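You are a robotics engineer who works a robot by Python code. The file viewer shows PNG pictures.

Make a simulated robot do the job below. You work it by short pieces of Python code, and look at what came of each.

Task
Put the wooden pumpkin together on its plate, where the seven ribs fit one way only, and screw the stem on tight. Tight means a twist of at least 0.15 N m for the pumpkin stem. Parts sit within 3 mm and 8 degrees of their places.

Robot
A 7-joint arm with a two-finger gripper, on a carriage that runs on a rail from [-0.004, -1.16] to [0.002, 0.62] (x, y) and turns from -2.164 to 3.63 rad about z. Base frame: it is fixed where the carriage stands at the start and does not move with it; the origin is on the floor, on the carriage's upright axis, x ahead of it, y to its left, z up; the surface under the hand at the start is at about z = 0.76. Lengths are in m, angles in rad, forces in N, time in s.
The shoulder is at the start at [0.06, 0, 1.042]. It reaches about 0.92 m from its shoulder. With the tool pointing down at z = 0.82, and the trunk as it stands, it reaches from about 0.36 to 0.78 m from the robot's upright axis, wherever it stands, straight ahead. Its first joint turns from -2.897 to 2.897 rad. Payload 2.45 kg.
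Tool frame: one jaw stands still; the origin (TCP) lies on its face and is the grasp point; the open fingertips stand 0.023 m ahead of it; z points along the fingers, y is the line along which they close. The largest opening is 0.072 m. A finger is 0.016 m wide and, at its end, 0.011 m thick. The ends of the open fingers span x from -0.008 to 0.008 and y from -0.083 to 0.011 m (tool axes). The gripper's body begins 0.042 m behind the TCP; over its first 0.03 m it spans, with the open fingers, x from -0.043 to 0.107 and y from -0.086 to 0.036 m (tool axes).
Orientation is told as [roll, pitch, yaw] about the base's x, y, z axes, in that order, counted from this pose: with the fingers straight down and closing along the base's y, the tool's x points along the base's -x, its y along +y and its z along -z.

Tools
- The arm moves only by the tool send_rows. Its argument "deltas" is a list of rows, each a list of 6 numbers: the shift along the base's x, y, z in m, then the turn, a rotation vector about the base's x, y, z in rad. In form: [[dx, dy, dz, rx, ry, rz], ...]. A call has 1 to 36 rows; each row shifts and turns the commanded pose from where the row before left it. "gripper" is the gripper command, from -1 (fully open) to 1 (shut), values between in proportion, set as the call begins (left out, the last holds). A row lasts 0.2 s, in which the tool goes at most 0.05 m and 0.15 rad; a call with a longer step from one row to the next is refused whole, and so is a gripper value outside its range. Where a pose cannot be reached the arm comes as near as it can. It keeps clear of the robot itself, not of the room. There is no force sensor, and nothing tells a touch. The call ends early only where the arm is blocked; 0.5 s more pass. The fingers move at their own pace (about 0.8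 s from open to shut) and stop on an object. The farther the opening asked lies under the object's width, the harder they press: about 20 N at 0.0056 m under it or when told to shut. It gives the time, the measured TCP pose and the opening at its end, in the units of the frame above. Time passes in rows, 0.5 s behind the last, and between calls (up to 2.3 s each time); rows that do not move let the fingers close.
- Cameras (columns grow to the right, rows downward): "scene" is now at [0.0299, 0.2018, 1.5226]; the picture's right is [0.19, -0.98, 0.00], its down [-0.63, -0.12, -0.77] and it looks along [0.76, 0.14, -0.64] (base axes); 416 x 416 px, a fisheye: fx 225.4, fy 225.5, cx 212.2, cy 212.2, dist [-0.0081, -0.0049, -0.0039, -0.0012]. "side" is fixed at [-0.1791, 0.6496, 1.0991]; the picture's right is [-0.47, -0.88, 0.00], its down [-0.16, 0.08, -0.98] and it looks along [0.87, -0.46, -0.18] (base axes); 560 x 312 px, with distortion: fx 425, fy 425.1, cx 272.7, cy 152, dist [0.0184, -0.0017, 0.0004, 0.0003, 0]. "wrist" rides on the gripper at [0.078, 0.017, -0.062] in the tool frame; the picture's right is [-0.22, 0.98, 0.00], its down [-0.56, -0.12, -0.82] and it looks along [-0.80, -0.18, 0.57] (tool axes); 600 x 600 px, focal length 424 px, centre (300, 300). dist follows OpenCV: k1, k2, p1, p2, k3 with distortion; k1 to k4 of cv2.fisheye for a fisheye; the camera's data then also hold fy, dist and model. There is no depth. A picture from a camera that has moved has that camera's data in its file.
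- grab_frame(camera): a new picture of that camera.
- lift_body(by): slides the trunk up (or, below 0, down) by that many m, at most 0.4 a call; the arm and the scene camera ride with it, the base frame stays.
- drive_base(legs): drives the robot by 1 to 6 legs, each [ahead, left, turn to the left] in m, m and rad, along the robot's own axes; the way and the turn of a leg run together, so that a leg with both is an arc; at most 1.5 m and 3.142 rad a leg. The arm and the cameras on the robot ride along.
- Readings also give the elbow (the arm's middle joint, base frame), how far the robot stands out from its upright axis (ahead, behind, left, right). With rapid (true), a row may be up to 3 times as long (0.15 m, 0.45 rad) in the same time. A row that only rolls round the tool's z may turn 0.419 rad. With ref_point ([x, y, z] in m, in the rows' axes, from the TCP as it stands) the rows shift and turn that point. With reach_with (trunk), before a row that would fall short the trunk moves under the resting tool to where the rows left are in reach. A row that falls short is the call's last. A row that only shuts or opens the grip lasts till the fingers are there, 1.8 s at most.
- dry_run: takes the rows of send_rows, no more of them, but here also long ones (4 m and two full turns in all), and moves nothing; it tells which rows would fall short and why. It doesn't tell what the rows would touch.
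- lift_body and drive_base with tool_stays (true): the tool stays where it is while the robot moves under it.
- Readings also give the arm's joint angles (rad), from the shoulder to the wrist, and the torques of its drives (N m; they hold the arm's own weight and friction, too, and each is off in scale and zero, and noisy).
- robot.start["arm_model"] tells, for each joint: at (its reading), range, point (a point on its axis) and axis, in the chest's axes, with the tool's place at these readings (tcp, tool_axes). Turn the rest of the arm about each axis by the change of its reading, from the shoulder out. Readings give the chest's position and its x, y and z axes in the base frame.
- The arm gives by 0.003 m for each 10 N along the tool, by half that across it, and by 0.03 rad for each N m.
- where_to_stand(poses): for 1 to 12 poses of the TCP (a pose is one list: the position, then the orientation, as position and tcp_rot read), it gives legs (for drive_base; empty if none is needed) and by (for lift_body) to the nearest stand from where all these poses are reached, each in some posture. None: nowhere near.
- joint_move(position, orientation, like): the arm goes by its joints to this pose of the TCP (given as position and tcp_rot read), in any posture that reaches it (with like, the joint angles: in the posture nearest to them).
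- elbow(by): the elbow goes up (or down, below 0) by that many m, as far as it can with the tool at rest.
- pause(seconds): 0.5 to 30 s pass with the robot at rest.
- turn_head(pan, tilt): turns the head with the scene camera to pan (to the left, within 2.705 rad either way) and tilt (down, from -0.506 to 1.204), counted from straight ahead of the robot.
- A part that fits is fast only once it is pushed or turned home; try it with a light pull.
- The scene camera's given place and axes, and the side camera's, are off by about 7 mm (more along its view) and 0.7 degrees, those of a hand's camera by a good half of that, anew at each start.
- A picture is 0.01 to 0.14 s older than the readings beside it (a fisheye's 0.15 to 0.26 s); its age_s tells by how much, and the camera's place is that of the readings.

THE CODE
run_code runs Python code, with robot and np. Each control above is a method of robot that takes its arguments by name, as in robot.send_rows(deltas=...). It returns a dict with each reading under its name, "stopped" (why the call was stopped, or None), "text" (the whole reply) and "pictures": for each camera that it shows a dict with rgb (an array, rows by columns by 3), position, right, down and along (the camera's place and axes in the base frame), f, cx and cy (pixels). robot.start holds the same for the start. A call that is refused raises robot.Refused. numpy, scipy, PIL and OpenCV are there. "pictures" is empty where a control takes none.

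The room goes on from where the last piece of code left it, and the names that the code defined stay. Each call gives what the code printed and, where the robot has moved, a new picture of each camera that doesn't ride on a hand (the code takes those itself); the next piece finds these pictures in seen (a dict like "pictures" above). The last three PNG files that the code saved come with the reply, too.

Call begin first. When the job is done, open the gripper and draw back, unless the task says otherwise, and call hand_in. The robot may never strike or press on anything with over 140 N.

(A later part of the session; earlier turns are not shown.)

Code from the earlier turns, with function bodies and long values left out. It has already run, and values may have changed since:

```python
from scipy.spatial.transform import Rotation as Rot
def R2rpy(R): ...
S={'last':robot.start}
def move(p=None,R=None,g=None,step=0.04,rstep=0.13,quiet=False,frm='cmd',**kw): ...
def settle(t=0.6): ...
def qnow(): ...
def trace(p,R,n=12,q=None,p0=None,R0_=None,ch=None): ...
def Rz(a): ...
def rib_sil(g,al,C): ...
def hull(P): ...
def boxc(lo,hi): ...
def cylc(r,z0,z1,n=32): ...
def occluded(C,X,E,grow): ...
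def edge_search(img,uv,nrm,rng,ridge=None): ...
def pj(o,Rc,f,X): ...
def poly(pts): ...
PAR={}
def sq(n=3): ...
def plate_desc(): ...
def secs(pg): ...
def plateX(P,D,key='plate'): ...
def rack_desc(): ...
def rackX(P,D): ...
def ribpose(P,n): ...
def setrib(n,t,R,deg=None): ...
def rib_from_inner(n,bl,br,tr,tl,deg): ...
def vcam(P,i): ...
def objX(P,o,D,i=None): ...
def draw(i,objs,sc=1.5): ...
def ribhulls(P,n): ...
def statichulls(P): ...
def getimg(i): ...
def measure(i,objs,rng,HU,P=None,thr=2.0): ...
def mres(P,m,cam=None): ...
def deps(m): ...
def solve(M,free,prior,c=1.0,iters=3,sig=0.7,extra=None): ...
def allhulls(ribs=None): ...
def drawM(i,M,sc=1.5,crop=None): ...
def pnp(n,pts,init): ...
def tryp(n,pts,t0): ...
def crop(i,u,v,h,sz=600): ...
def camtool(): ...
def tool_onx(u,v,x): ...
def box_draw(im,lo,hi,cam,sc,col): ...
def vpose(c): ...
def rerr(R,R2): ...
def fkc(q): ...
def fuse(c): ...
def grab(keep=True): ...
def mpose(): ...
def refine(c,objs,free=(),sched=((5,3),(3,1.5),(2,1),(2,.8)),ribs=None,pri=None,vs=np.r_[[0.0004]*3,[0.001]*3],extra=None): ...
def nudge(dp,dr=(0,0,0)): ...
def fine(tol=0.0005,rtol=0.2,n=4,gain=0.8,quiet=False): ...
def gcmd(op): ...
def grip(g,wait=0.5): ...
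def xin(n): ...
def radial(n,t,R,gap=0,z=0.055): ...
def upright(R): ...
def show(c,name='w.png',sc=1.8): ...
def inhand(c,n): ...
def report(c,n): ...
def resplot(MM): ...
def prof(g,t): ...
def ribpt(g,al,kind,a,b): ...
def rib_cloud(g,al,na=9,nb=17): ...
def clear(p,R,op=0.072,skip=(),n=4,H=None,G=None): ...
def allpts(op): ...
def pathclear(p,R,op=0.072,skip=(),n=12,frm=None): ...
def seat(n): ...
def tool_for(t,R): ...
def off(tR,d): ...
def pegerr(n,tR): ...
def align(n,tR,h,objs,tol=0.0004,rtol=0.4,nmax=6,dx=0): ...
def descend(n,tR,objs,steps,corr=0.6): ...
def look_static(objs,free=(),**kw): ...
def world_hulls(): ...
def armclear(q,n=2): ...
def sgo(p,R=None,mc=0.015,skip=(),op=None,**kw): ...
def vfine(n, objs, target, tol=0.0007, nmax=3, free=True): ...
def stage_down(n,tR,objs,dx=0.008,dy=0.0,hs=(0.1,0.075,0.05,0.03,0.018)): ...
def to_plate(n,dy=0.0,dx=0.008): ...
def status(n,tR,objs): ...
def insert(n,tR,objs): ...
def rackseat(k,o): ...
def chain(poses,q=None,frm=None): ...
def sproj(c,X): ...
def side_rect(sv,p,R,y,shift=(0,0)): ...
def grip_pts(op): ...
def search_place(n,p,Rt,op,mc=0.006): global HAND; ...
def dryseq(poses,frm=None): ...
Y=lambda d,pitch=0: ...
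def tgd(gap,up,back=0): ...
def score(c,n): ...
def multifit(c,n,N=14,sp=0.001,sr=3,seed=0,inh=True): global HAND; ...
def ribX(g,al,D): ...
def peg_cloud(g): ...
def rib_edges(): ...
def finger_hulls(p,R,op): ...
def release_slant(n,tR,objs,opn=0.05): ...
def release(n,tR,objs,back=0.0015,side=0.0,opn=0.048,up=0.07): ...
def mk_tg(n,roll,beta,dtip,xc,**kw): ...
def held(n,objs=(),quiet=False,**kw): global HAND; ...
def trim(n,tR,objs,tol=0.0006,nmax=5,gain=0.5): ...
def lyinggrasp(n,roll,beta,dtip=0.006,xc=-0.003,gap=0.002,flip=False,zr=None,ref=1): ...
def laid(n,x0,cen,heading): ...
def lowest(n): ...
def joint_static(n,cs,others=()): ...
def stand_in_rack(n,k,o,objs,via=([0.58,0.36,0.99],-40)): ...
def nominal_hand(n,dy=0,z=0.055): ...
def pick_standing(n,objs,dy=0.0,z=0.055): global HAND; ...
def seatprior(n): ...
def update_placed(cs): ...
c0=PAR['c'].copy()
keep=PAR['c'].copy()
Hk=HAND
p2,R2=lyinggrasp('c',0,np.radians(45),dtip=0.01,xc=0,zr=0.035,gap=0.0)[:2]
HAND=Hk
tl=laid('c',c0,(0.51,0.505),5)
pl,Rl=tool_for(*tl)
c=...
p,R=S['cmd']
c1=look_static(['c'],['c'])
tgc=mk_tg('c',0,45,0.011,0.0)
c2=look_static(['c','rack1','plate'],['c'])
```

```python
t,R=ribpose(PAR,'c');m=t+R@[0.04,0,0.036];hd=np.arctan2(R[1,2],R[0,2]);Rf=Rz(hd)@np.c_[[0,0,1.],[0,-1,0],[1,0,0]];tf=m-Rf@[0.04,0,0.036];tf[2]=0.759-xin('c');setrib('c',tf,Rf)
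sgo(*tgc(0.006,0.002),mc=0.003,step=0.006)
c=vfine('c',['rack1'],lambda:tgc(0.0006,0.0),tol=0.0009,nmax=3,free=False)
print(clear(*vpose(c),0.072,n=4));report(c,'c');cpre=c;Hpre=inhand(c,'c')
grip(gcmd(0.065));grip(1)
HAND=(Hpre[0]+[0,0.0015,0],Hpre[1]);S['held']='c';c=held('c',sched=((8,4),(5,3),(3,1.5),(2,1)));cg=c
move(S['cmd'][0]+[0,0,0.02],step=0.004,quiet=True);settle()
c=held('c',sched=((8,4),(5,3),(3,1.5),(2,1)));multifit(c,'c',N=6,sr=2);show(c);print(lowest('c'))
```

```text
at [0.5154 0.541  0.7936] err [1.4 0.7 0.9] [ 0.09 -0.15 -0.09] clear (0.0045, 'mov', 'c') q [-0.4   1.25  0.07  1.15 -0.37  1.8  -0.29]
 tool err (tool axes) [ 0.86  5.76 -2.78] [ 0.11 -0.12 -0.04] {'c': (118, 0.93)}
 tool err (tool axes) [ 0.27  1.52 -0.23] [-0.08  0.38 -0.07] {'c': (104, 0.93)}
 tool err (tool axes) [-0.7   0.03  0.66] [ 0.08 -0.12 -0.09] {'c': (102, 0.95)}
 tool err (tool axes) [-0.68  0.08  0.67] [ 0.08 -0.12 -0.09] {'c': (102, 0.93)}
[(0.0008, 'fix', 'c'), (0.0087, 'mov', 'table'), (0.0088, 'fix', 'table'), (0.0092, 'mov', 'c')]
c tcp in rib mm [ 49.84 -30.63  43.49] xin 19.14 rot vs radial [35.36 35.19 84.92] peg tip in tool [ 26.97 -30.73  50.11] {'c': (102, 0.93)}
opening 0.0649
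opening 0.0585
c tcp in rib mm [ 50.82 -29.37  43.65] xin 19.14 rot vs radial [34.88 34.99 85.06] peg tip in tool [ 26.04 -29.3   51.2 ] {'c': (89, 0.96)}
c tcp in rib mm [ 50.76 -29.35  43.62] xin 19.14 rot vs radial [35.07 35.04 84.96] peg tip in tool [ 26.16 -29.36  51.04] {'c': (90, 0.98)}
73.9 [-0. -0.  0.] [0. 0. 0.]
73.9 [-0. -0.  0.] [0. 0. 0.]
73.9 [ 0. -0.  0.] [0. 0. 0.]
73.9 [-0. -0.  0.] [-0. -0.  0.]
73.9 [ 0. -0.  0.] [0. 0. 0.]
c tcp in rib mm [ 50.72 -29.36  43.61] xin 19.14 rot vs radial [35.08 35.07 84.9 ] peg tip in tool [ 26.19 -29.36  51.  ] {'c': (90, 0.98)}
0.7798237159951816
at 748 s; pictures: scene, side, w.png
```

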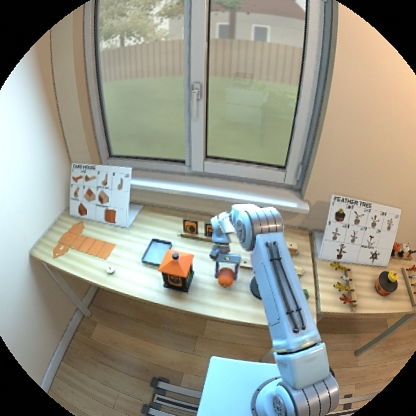

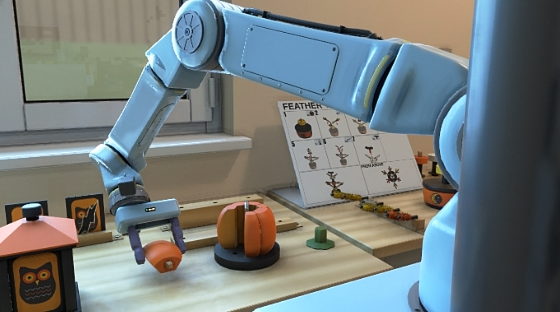

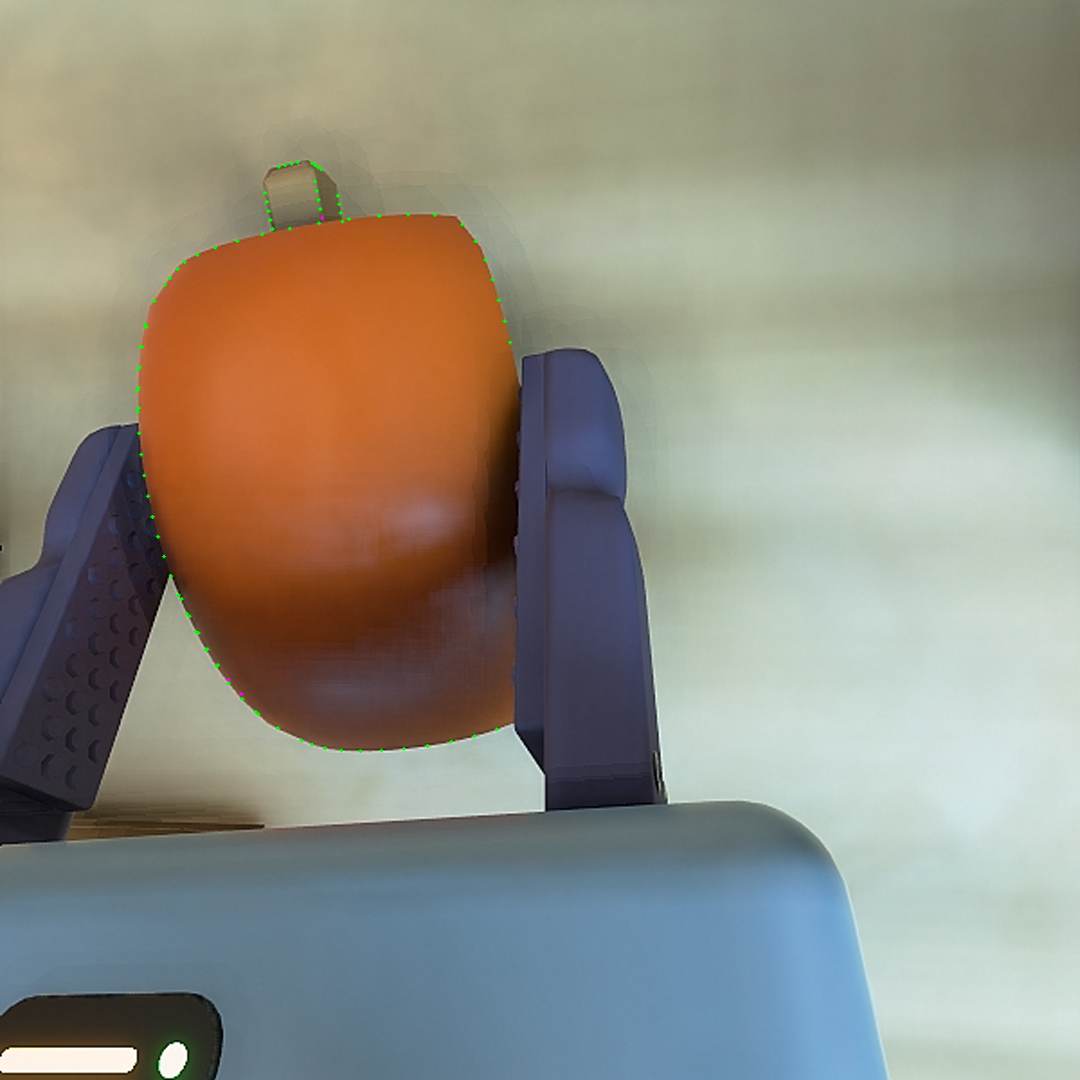

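```python
print((vpose(cpre)[0]-cpre['fp'])*1000)
Hf=(cpre['fR'].T@(tf-cpre['fp']),cpre['fR'].T@Rf);print('peg by fused pose',(Hf[0]+Hf[1]@[PAR['g'][8],0,-PAR['g'][10]])*1000)
Hfit=HAND;Hm=((Hpre[0]+[0,0.0013,0]+Hfit[0])/2,Rot.from_matrix([Hpre[1],Hfit[1]]).mean().as_matrix());HAND=Hm
sgo(S['cmd'][0]+[0.01,-0.01,0.14],mc=0.005,step=0.025);sgo([0.58,0.44,0.99],Y(0),rstep=0.08)
tR=rackseat(3,1);pp,Rp=tool_for(*tR);yaw=np.degrees(np.arctan2(-Rp[1,0],-Rp[0,0]));print(yaw)
sgo([0.6,0.44,0.99],Y(yaw),rstep=0.08);print(dryseq([(pp+[0,0,0.13],Rp),(pp,Rp)]));sgo(pp+[0,0,0.13],Rp,rstep=0.08)
sgo(pp+[0,0,0.04],Rp,step=0.015,mc=0.012);fine(tol=0.001,n=2);print(armclear(qnow()))
objs=['rack1','plate','S2','b']
c,e,er=status('c',tR,objs);multifit(c,'c',N=4,sr=2);print((vpose(c)[0]-c['fp'])*1000);show(c)
```

```text
[-0.2863  0.0559 -0.0619]
peg by fused pose [ 27.1223 -30.6625  50.3441]
at [0.5264 0.5255 0.9516] err [1.9 0.4 1.9] [ 0.02 -0.02  0.  ] clear (0.0302, 'wrist', 'roof') q [-0.36  0.99  0.08  1.19 -0.55  2.12 -0.42]
at [0.5805 0.4401 0.989 ] err [ 0.5  0.1 -1. ] [-0.03  0.23 -0.19] clear (0.0508, 'rib', 'rod') q [-0.35  0.64 -0.09  1.62 -0.21  1.04 -0.03]
-90.22719948452374
at [0.6016 0.4394 0.9897] err [ 1.6 -0.6 -0.3] [ 0.3   0.06 -0.22] clear (0.0609, 'rib', 'rod') q [-0.59  0.73 -0.51  1.54  0.09  1.15  1.24]
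every row is in reach
at [0.6418 0.4562 0.95  ] err [ 1.1  0.5 -0.5] [ 0.27 -0.25 -0.17] clear (0.0594, 'rib', 'rod') q [-0.83  1.15 -0.82  1.13 -0.47  1.57  1.44]
at [0.6424 0.4553 0.8613] err [ 1.7 -0.3  0.8] [ 0.35 -0.24 -0.14] clear (0.0289, 'rib', 'rack1') q [-0.81  1.28 -0.77  1.13 -0.38  1.44  1.56]
fine 2 err mm [ 0.15  0.98 -0.37] [-0.24  0.1   0.21]
[(0.0775, 'arm', 'roof'), (0.0798, 'arm', 'cards')]
peg [ 0.6 -0.6 40.1] rot [-0.1  0.2  0.4] tcp [ 50.6 -29.4  43.5] op 0.0585 fit (91, 0.96) (11, 1.0) tq2 -26.68
72.4 [0. 0. 0.] [0. 0. 0.]
72.4 [-0.  0.  0.] [0. 0. 0.]
72.4 [0. 0. 0.] [0. 0. 0.]
72.4 [0. 0. 0.] [0. 0. 0.]
c tcp in rib mm [ 50.63 -29.37  43.47] xin 19.14 rot vs radial [35.13 35.38 84.81] peg tip in tool [ 26.38 -29.22  50.81] {'c': (91, 0.96), 'rack1': (70, 1.0), 'plate': (11, 1.0), 'S2': (8, 0.88), 'b': (37, 1.0)}
[0.3076 0.2705 0.3214]
at 765 s; pictures: scene, side, w.png
```

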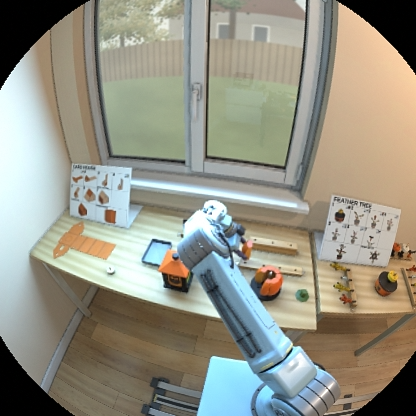

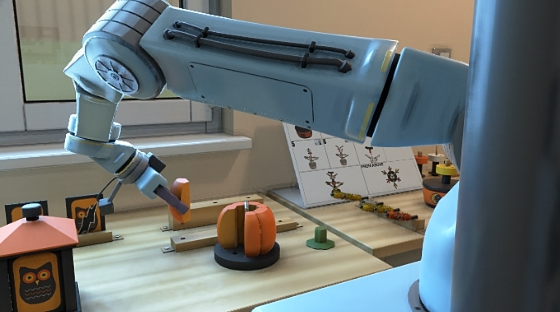

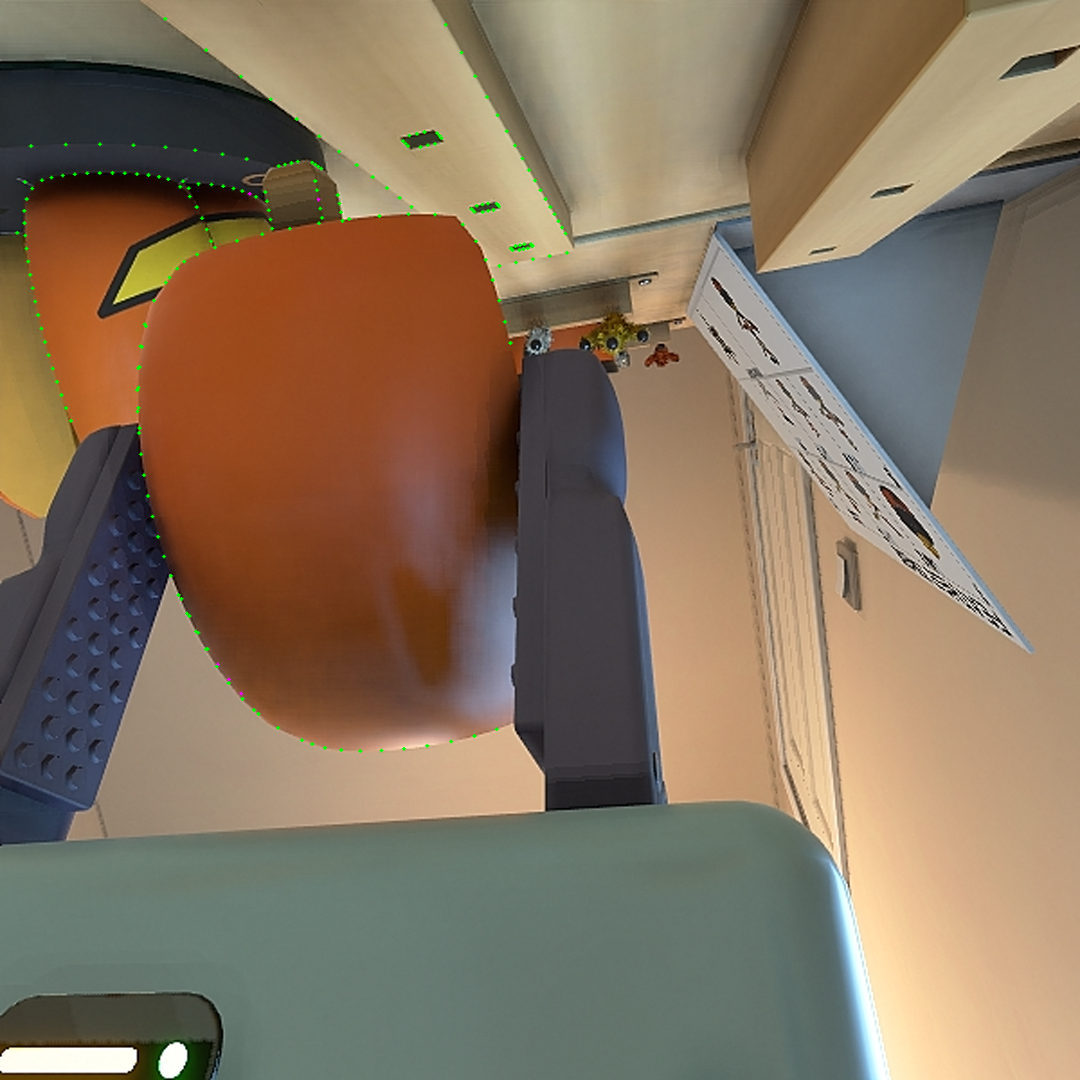

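```python
tR2=off(tR,[-0.0004,0,0])
e=pegerr('c',tR2)[0];S['cmd']=vpose(c);move(S['cmd'][0]+tR[1]@([0,0,0.018]-e),step=0.006,quiet=True);settle()
c=align('c',tR2,0.014,objs,tol=0.0006,rtol=0.8,nmax=3);c=trim('c',tR2,objs);print(c['fit'],clear(*vpose(c),c['op']))
c=descend('c',tR2,objs,[0.0015,0.0015,0.0015,0.0015],corr=0.5);print(S['lag']);show(c)
```

```text
peg [-0.5 -0.2 17.8] rot [0.1 0.3 0.1] tcp [ 50.8 -29.3  43.6] op 0.0585 fit (91, 0.97) (14, 1.0) tq2 -26.79
peg [ 0.1  0.4 15.1] rot [0.1 0.3 0.2] tcp [ 50.8 -29.3  43.6] op 0.0585 fit (91, 0.98) (15, 1.0) tq2 -26.22
peg [ 0.1  0.4 15.1] rot [0.1 0.3 0.2] tcp [ 50.8 -29.3  43.6] op 0.0585 fit (91, 0.98) (15, 1.0) tq2 -26.22
{'c': (91, 0.98), 'rack1': (46, 0.98), 'plate': (15, 1.0), 'b': (19, 1.0)} [(0.0041, 'rib', 'rack1'), (0.0214, 'rib', 'tab1'), (0.0221, 'rib', 'table'), (0.032, 'wrist', 'roof')]
peg [ 0.7  1.5 13.9] rot [0.1 0.2 0.2] tcp [ 50.7 -29.3  43.5] op 0.0585 fit (91, 0.98) (17, 1.0) tq2 -26.63
peg [ 0.6 -0.6 12.5] rot [-0.1  0.   0.5] tcp [ 50.6 -29.4  43.4] op 0.0585 fit (91, 0.95) (16, 1.0) tq2 -26.58
peg [ 0.5  0.4 11.3] rot [-0.1  0.   0.5] tcp [ 50.5 -29.4  43.4] op 0.0585 fit (91, 0.95) (15, 1.0) tq2 -26.1
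peg [-0.5  0.3  9.6] rot [-0.1 -0.   0.4] tcp [ 50.5 -29.4  43.4] op 0.0585 fit (83, 0.94) (15, 1.0) tq2 -25.88
0.0004996362309189709
at 772 s; pictures: scene, side, w.png
```

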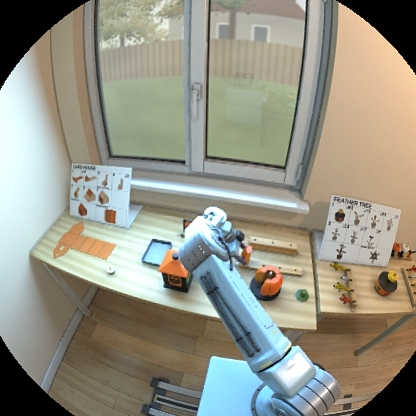

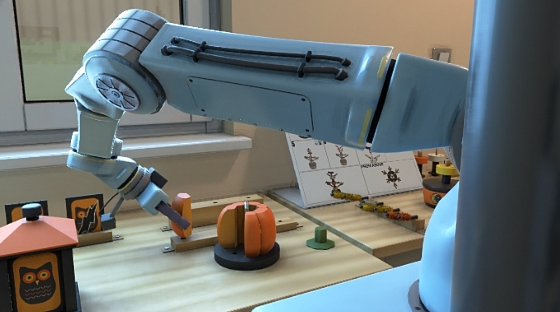

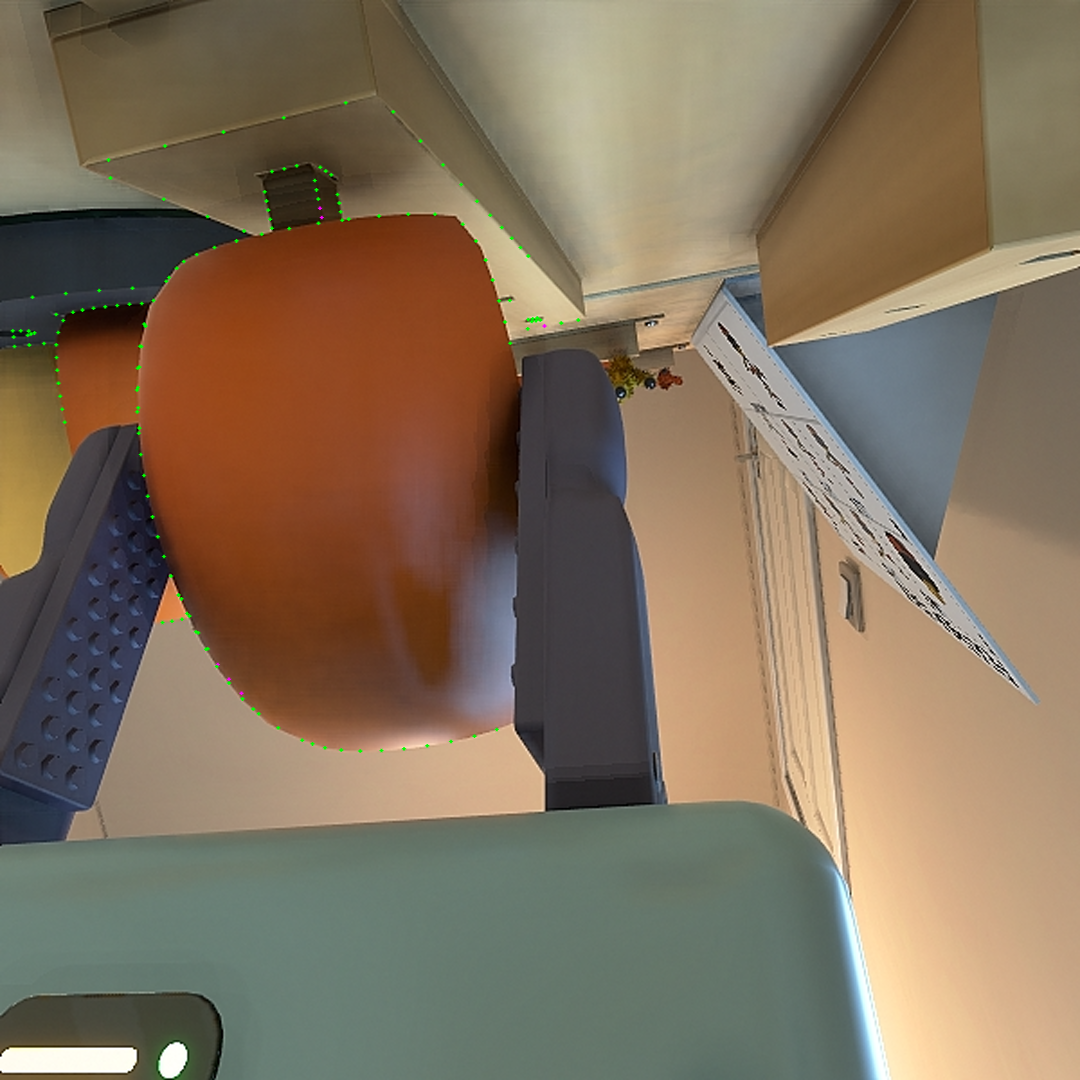

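```python
c=descend('c',tR2,objs,[0.002,0.002,0.0025,0.003],corr=0.3);print(S['lag'],clear(*vpose(c),0.072));show(c)
```

```text
peg [-0.   0.3  7. ] rot [-0.1 -0.3  0.5] tcp [ 50.5 -29.4  43.3] op 0.0585 fit (82, 0.93) (15, 1.0) tq2 -26.85
peg [0.5 0.4 4.8] rot [-0.1 -0.2  0.5] tcp [ 50.6 -29.4  43.3] op 0.0585 fit (75, 0.95) (17, 1.0) tq2 -26.68
peg [-0.1  0.2  2.7] rot [ 0.  -0.2  0.3] tcp [ 50.7 -29.3  43.4] op 0.0585 fit (72, 0.94) (17, 1.0) tq2 -27.2
peg [ 0.1  0.2 -0. ] rot [ 0.  -0.1  0.4] tcp [ 50.6 -29.3  43.4] op 0.0585 fit (70, 0.94) (16, 1.0) tq2 -25.88
-0.00015348535226639842 [(0.0, 'rib', 'rack1'), (0.0069, 'rib', 'table'), (0.013, 'rib', 'tab1'), (0.0234, 'fix', 'rack1')]
at 776 s; pictures: scene, side, w.png
```

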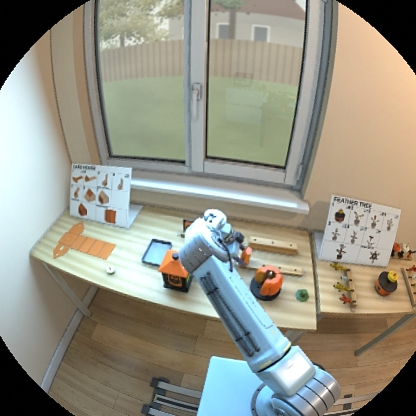

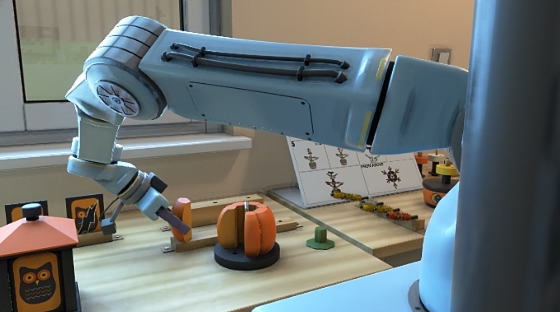

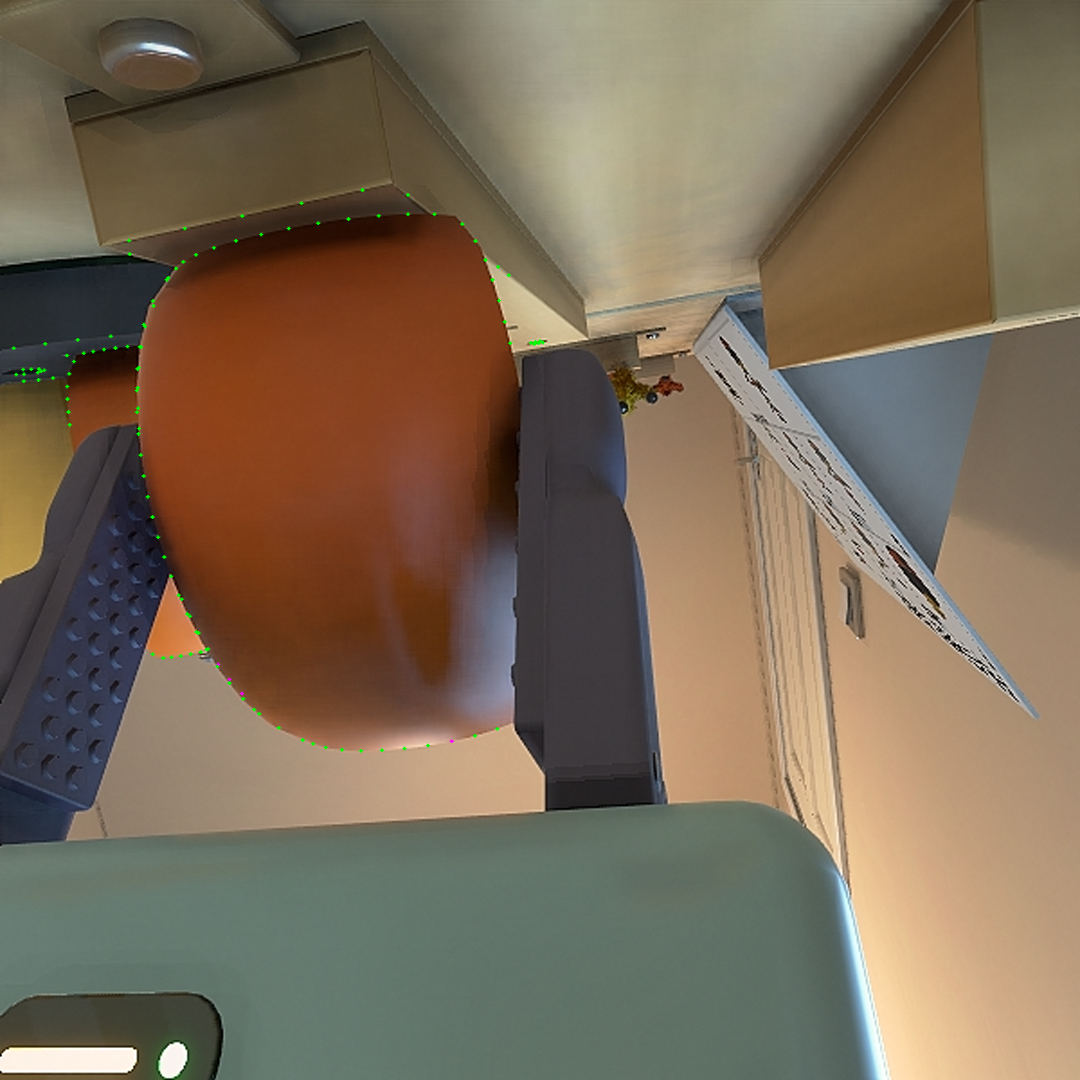

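```python
import inspect
c=release_slant('c',tR,objs,opn=0.0722);show(c)
```

```text
opening 0.0719
at [0.6447 0.4985 0.862 ] err [ 0.4  0.1 -0.6] [ 0.04 -0.01  0.01] clear (0.0028, 'fix', 'c') q [-0.82  1.34 -0.77  0.96 -0.43  1.61  1.51]
stands: peg err [-0.4  0.6 -0. ] [0.1 0.  0.8] {'c': (78, 0.92), 'rack1': (26, 1.0), 'plate': (28, 1.0), 'b': (50, 0.98)}
at [0.6452 0.4996 0.9624] err [ 0.9  1.2 -0.2] [ 0.06 -0.04 -0.02] clear (0.0299, 'cam', 'cards') q [-0.84  1.2  -0.82  0.96 -0.53  1.76  1.36]
at 783 s; pictures: scene, side, w.png
```

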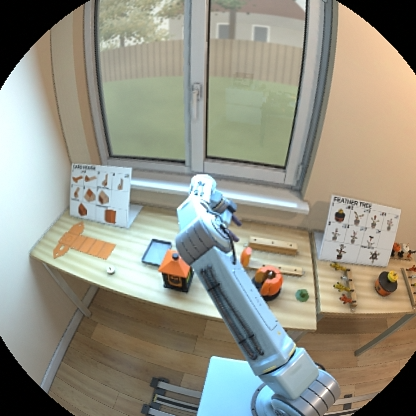

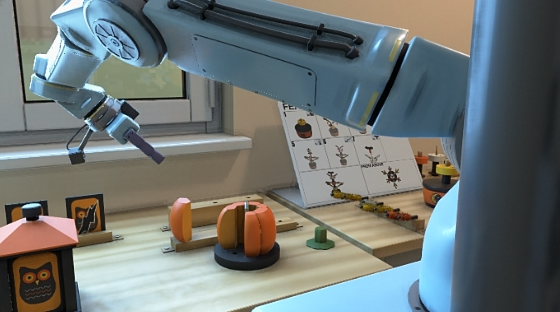

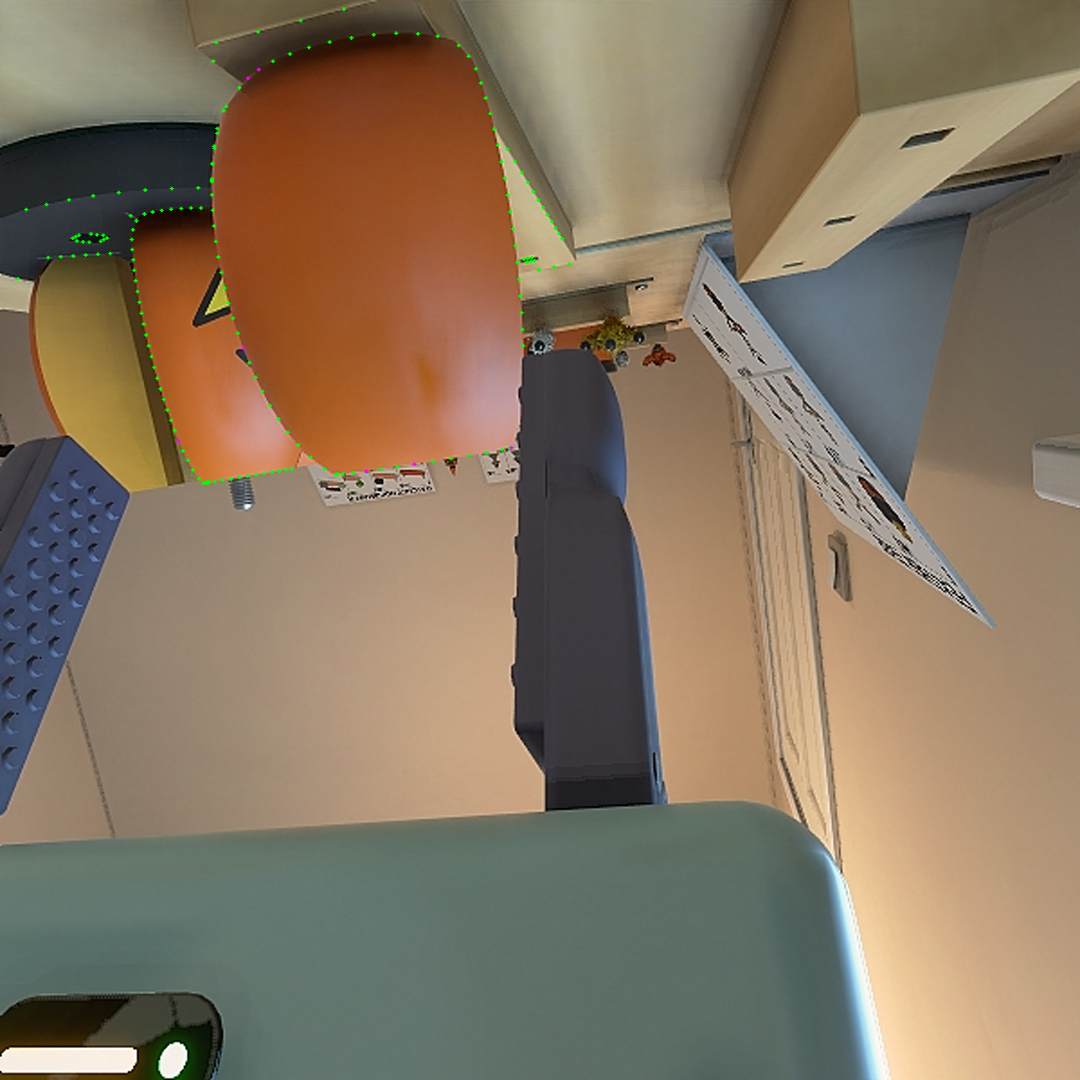

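```python
setrib('c',*tR)
sgo([0.6,0.44,0.98],Y(-90))
p,Rg=radial('c',*tR,0.004);print(p,np.degrees(R2rpy(Rg)))
print(trace(p+[0,0,0.13],Y(-135)))
sgo((S['cmd'][0]+p+[0,0,0.13])/2,Y(-135))
sgo(p+[0,0,0.13],Rg,g=gcmd(0.056))
c=look_static(['c','rack1','plate'],['c']);show(c);print(pegerr('c',tR),c['fit'])
```

```text
at [0.6028 0.4407 0.9794] err [ 2.8  0.7 -0.6] [ 0.04 -0.23 -0.11] clear (0.08, 'mov', 'rod') q [-0.59  0.74 -0.5   1.55  0.11  1.12  1.25]
[0.6112 0.4206 0.832 ] [  0.       0.     179.8202]
(array([-0.6717,  0.8314, -0.7072,  1.5542,  0.2963,  1.1589,  1.8307]), np.float64(1.4291135414832655e-07))
at [0.6055 0.4304 0.9709] err [-0.1  0.1 -0.1] [-0.1  -0.02 -0.07] clear (0.0816, 'mov', 'rod') q [-0.7   0.82 -0.72  1.55  0.28  1.18  1.85]
at [0.6125 0.4205 0.9618] err [ 1.3 -0.1 -0.2] [ 0.03  0.19 -0.21] clear (0.0788, 'fix', 'c') q [-0.77  0.92 -0.92  1.54  0.44  1.29  2.45]
(array([-0.0002,  0.0011, -0.0011]), array([0.0024, 0.0005, 0.0093])) {'c': (93, 1.0), 'rack1': (5, 1.0), 'plate': (35, 0.97)}
at 790 s; pictures: scene, side, w.png
```

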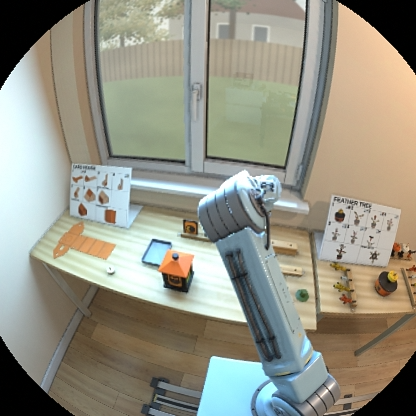

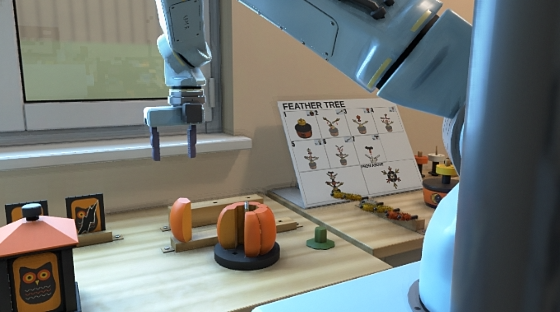

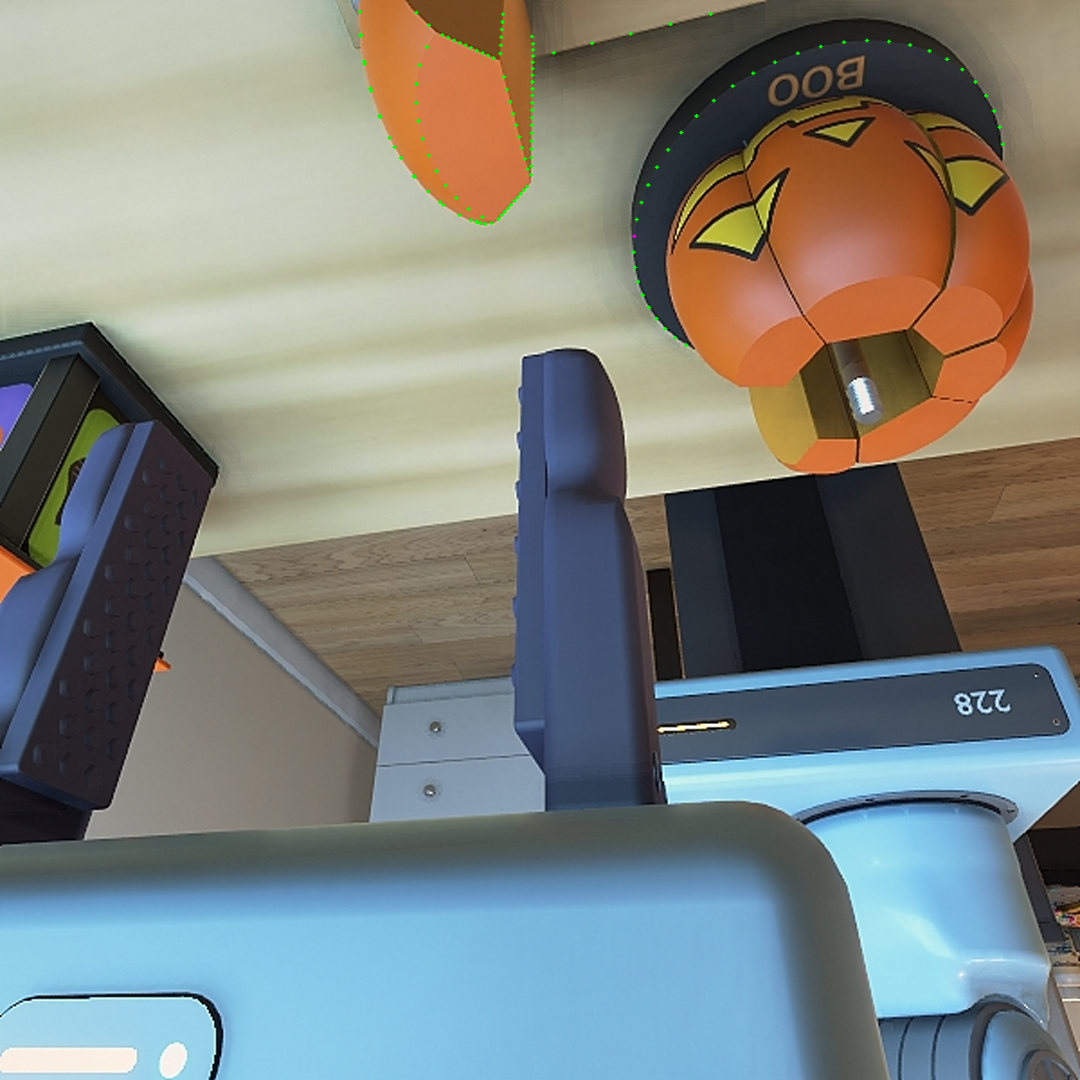

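```python
c=pick_standing('c',['rack1','plate','S2','b']);show(c);print(HAND,nominal_hand('c',0,0.055))
```

```text
at [0.6094 0.4209 0.8922] err [-0.9  0.5 -0.7] [-0.    0.21 -0.18] clear (0.0159, 'fix', 'c') q [-0.75  1.02 -0.87  1.59  0.58  1.15  2.42]
 tool err (tool axes) [-0.99 -0.45  1.14] [-0.03  0.23 -0.21] {'c': (140, 1.0), 'rack1': (18, 1.0), 'plate': (30, 1.0), 'S2': (84, 0.98), 'b': (78, 0.99)}
at [0.611  0.4186 0.8313] err [ 0.  -1.7 -0.6] [ 0.11 -0.25 -0.18] clear (0.0037, 'fix', 'c') q [-0.72  1.11 -0.81  1.59  0.71  1.04  2.4 ]
 tool err (tool axes) [0.04 5.55 0.19] [ 0.06 -0.22 -0.21] {'c': (132, 0.91), 'rack1': (28, 0.93), 'plate': (25, 1.0), 'S2': (44, 0.98), 'b': (64, 1.0)}
 tool err (tool axes) [ 0.13  0.94 -0.27] [ 0.07 -0.22  0.28] {'c': (123, 0.93), 'rack1': (27, 0.96), 'plate': (25, 1.0), 'S2': (40, 1.0), 'b': (77, 0.99)}
 tool err (tool axes) [ 0.71 -0.03  0.37] [ 0.01  0.08 -0.02] {'c': (119, 0.94), 'rack1': (27, 0.93), 'plate': (24, 1.0), 'S2': (38, 0.97), 'b': (79, 0.99)}
opening 0.045
opening 0.0364
100.2 [-0.  0.  0.] [0. 0. 0.]
100.2 [0. 0. 0.] [0. 0. 0.]
100.2 [ 0.  0. -0.] [ 0. -0.  0.]
100.2 [0. 0. 0.] [ 0. -0. -0.]
100.2 [-0.  0.  0.] [ 0.  0. -0.]
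c tcp in rib mm [19.44 -0.79 54.74] xin 19.14 rot vs radial [0.19 0.15 0.02] peg tip in tool [ -0.61 -14.1   65.72] {'c': (118, 0.97), 'rack1': (30, 1.0), 'plate': (26, 1.0), 'S2': (52, 0.98), 'b': (80, 1.0)}
rib z 0.7969578284494979
(array([-0.0007,  0.0193,  0.0548]), array([[ 0.0004, -1.    , -0.0026],
       [-1.    , -0.0004,  0.0032],
       [-0.0032,  0.0026, -1.    ]])) (array([0.    , 0.0195, 0.055 ]), array([[ 0., -1.,  0.],
       [-1.,  0.,  0.],
       [ 0.,  0., -1.]]))
at 801 s; pictures: scene, side, w.png
```

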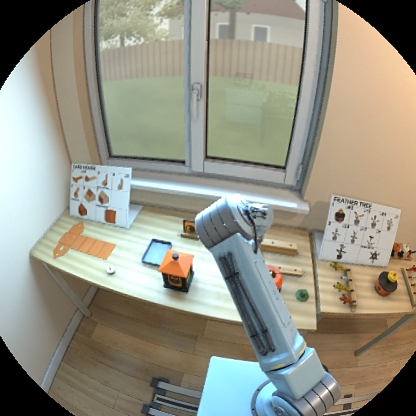

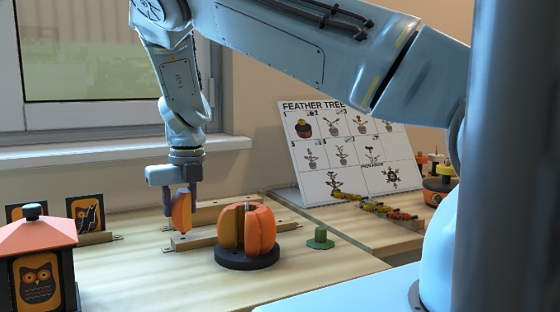

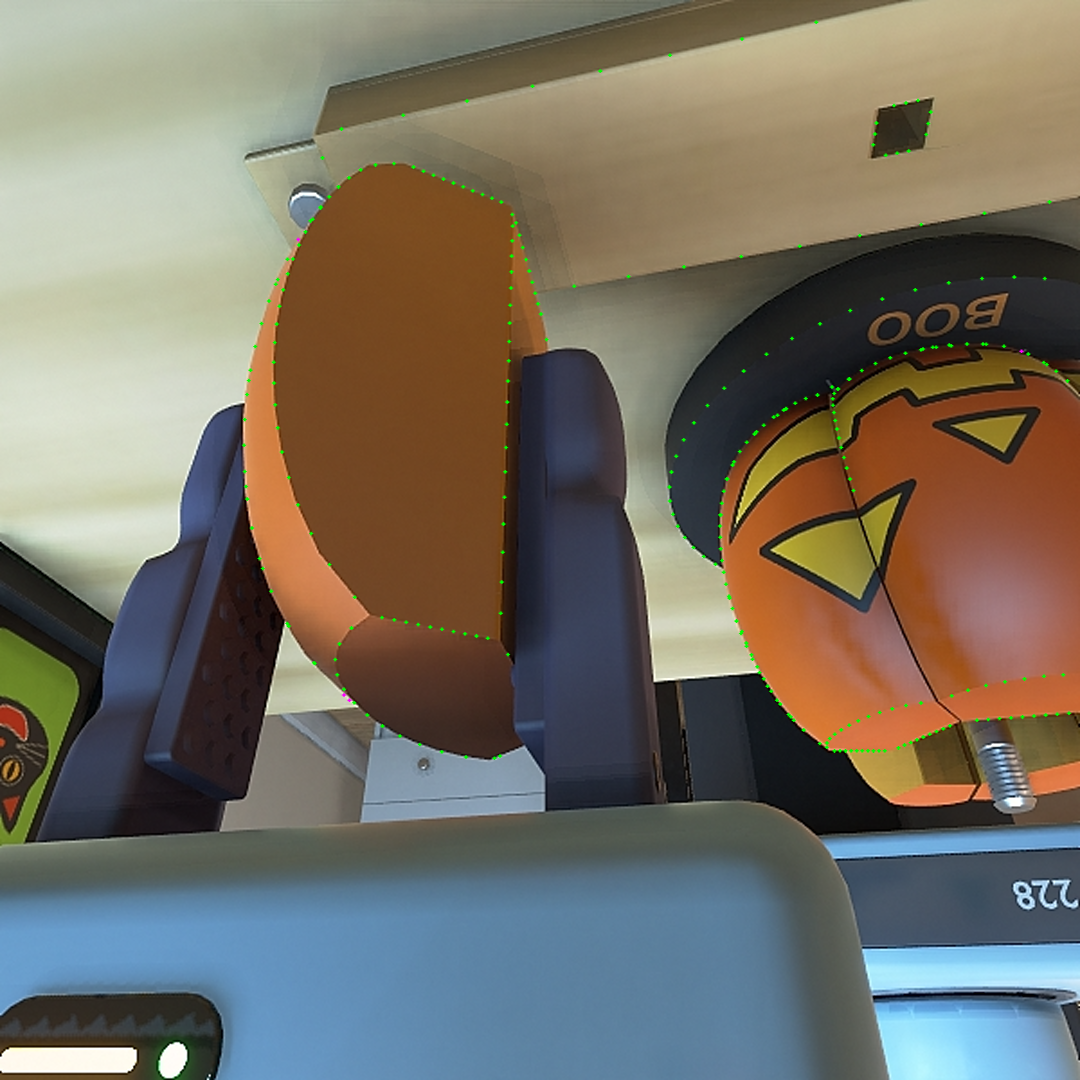

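```python
tR,objs,c=to_plate('c',dy=0,dx=0.007);show(c)
```

```text
at [0.6119 0.425  0.9738] err [ 0.2  1.1 -1.2] [0.02 0.02 0.03] clear (0.0191, 'rib', 'rack1') q [-0.78  0.91 -0.93  1.53  0.41  1.31  2.45]
at [0.5011 0.366  0.9596] err [-2.2 -1.7 -1.2] [-0.03 -0.24 -0.18] clear (0.0312, 'rib', 'rod') q [-0.82  0.66 -0.87  2.01  0.47  0.92  2.03]
fine 2 err mm [-0.29  0.08  0.7 ] [-0.03 -0.18 -0.17]
peg [  6.6  -0.4 131.2] rot [-0.2  0.1 -0.2] tcp [19.4 -0.8 54.8] op 0.0364 fit (118, 0.96) (12, 1.0) tq2 -17.15
peg [  8.3  -2.6 100.5] rot [-0.3  0.2 -0.2] tcp [19.4 -0.8 54.8] op 0.0364 fit (117, 0.96) (11, 1.0) tq2 -18.28
peg [  8.3  -2.6 100.5] rot [-0.3  0.2 -0.2] tcp [19.4 -0.8 54.8] op 0.0364 fit (117, 0.96) (11, 1.0) tq2 -18.28
peg [  7.    0.8 100.4] rot [-0.3  0.2 -0.2] tcp [19.4 -0.8 54.7] op 0.0364 fit (118, 0.96) (11, 1.0) tq2 -17.21
peg [ 7.2  0.4 75.4] rot [-0.3  0.2 -0.2] tcp [19.4 -0.8 54.7] op 0.0364 fit (117, 0.94) (6, 1.0) tq2 -18.35
peg [ 7.3 -1.5 49. ] rot [-0.2  0.2 -0.2] tcp [19.4 -0.8 54.7] op 0.0364 fit (92, 0.98) (4, 1.0) tq2 -18.37
peg [ 7.3 -1.5 49. ] rot [-0.2  0.2 -0.2] tcp [19.4 -0.8 54.7] op 0.0364 fit (92, 0.98) (4, 1.0) tq2 -18.37
peg [ 6.8  0.6 49.9] rot [-0.2  0.2 -0.2] tcp [19.4 -0.8 54.7] op 0.0364 fit (94, 0.98) (4, 1.0) tq2 -17.95
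peg [ 6.7 -0.4 29.1] rot [-0.2  0.1 -0.2] tcp [19.4 -0.8 54.8] op 0.0364 fit (82, 0.98) (4, 1.0) tq2 -19.23
peg [ 6.4 -1.3 19.1] rot [-0.3  0.2 -0.2] tcp [19.4 -0.8 54.8] op 0.0364 fit (79, 0.97) (4, 1.0) tq2 -19.72
at 817 s; pictures: scene, side, w.png
```

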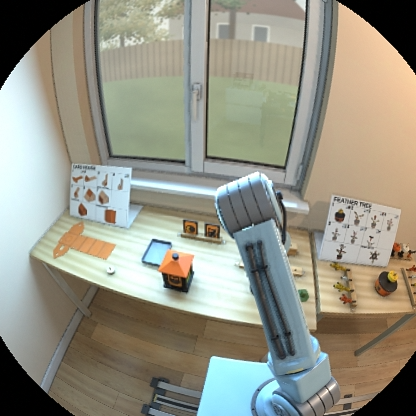

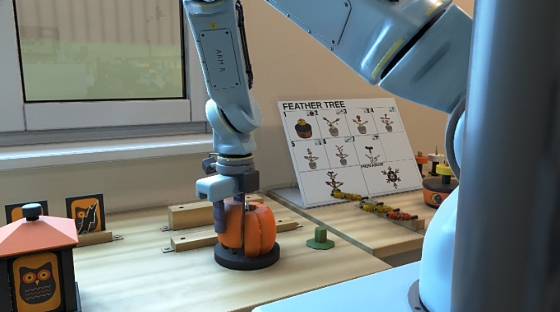

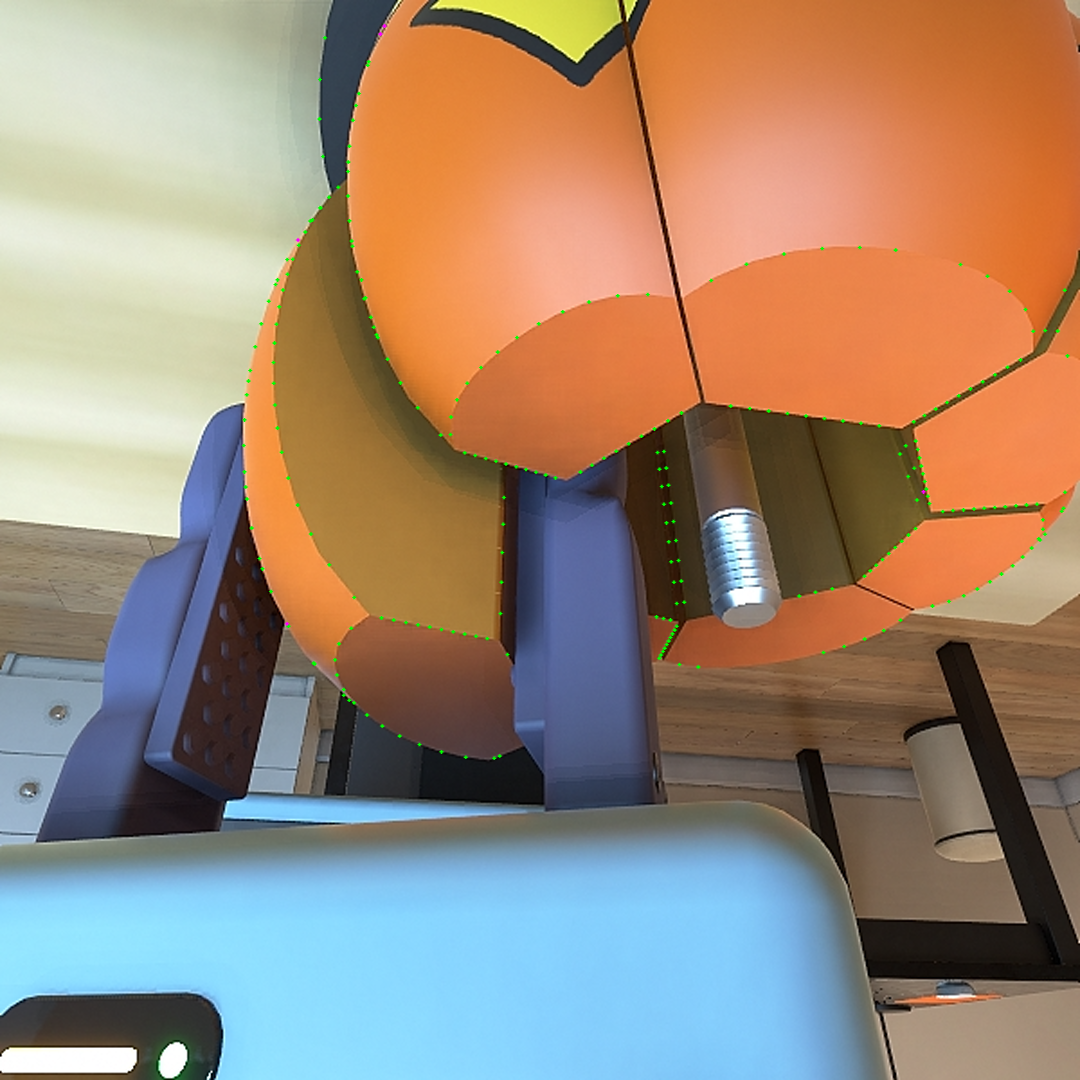

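```python
c=align('c',tR,0.015,objs,dx=0.003,tol=0.0008,nmax=2)
c=align('c',tR,0.014,objs,tol=0.0007,nmax=2)
c=trim('c',tR,objs);show(c);print(c['fit'])
```

```text
peg [ 6.4 -1.3 19.1] rot [-0.3  0.2 -0.2] tcp [19.4 -0.8 54.8] op 0.0364 fit (79, 0.97) (4, 1.0) tq2 -19.72
peg [ 3.7  0.8 17.1] rot [ 0.3  0.1 -0.2] tcp [19.4 -0.8 54.7] op 0.0364 fit (74, 0.95) (5, 1.0) tq2 -18.64
peg [ 3.1 -0.5 14.8] rot [-0.1 -0.1  0.2] tcp [19.4 -0.8 54.8] op 0.0364 fit (72, 0.97) (4, 1.0) tq2 -19.23
peg [ 3.1 -0.5 14.8] rot [-0.1 -0.1  0.2] tcp [19.4 -0.8 54.8] op 0.0364 fit (72, 0.97) (4, 1.0) tq2 -19.23
peg [ 0.4  1.  14.7] rot [-0.1 -0.1  0.2] tcp [19.4 -0.8 54.8] op 0.0364 fit (66, 0.98) (4, 1.0) tq2 -19.15
peg [ 0.2  0.  14.6] rot [-0.1 -0.1  0.2] tcp [19.4 -0.8 54.8] op 0.0364 fit (65, 0.98) (4, 1.0) tq2 -19.38
peg [ 0.2  0.  14.6] rot [-0.1 -0.1  0.2] tcp [19.4 -0.8 54.8] op 0.0364 fit (65, 0.98) (4, 1.0) tq2 -19.38
{'c': (65, 0.98), 'plate': (4, 1.0), 'S1': (28, 1.0), 'S3': (9, 1.0), 'a': (45, 0.98), 'b': (57, 0.98), 'S2': (49, 0.98)}
at 822 s; pictures: scene, side, w.png
```

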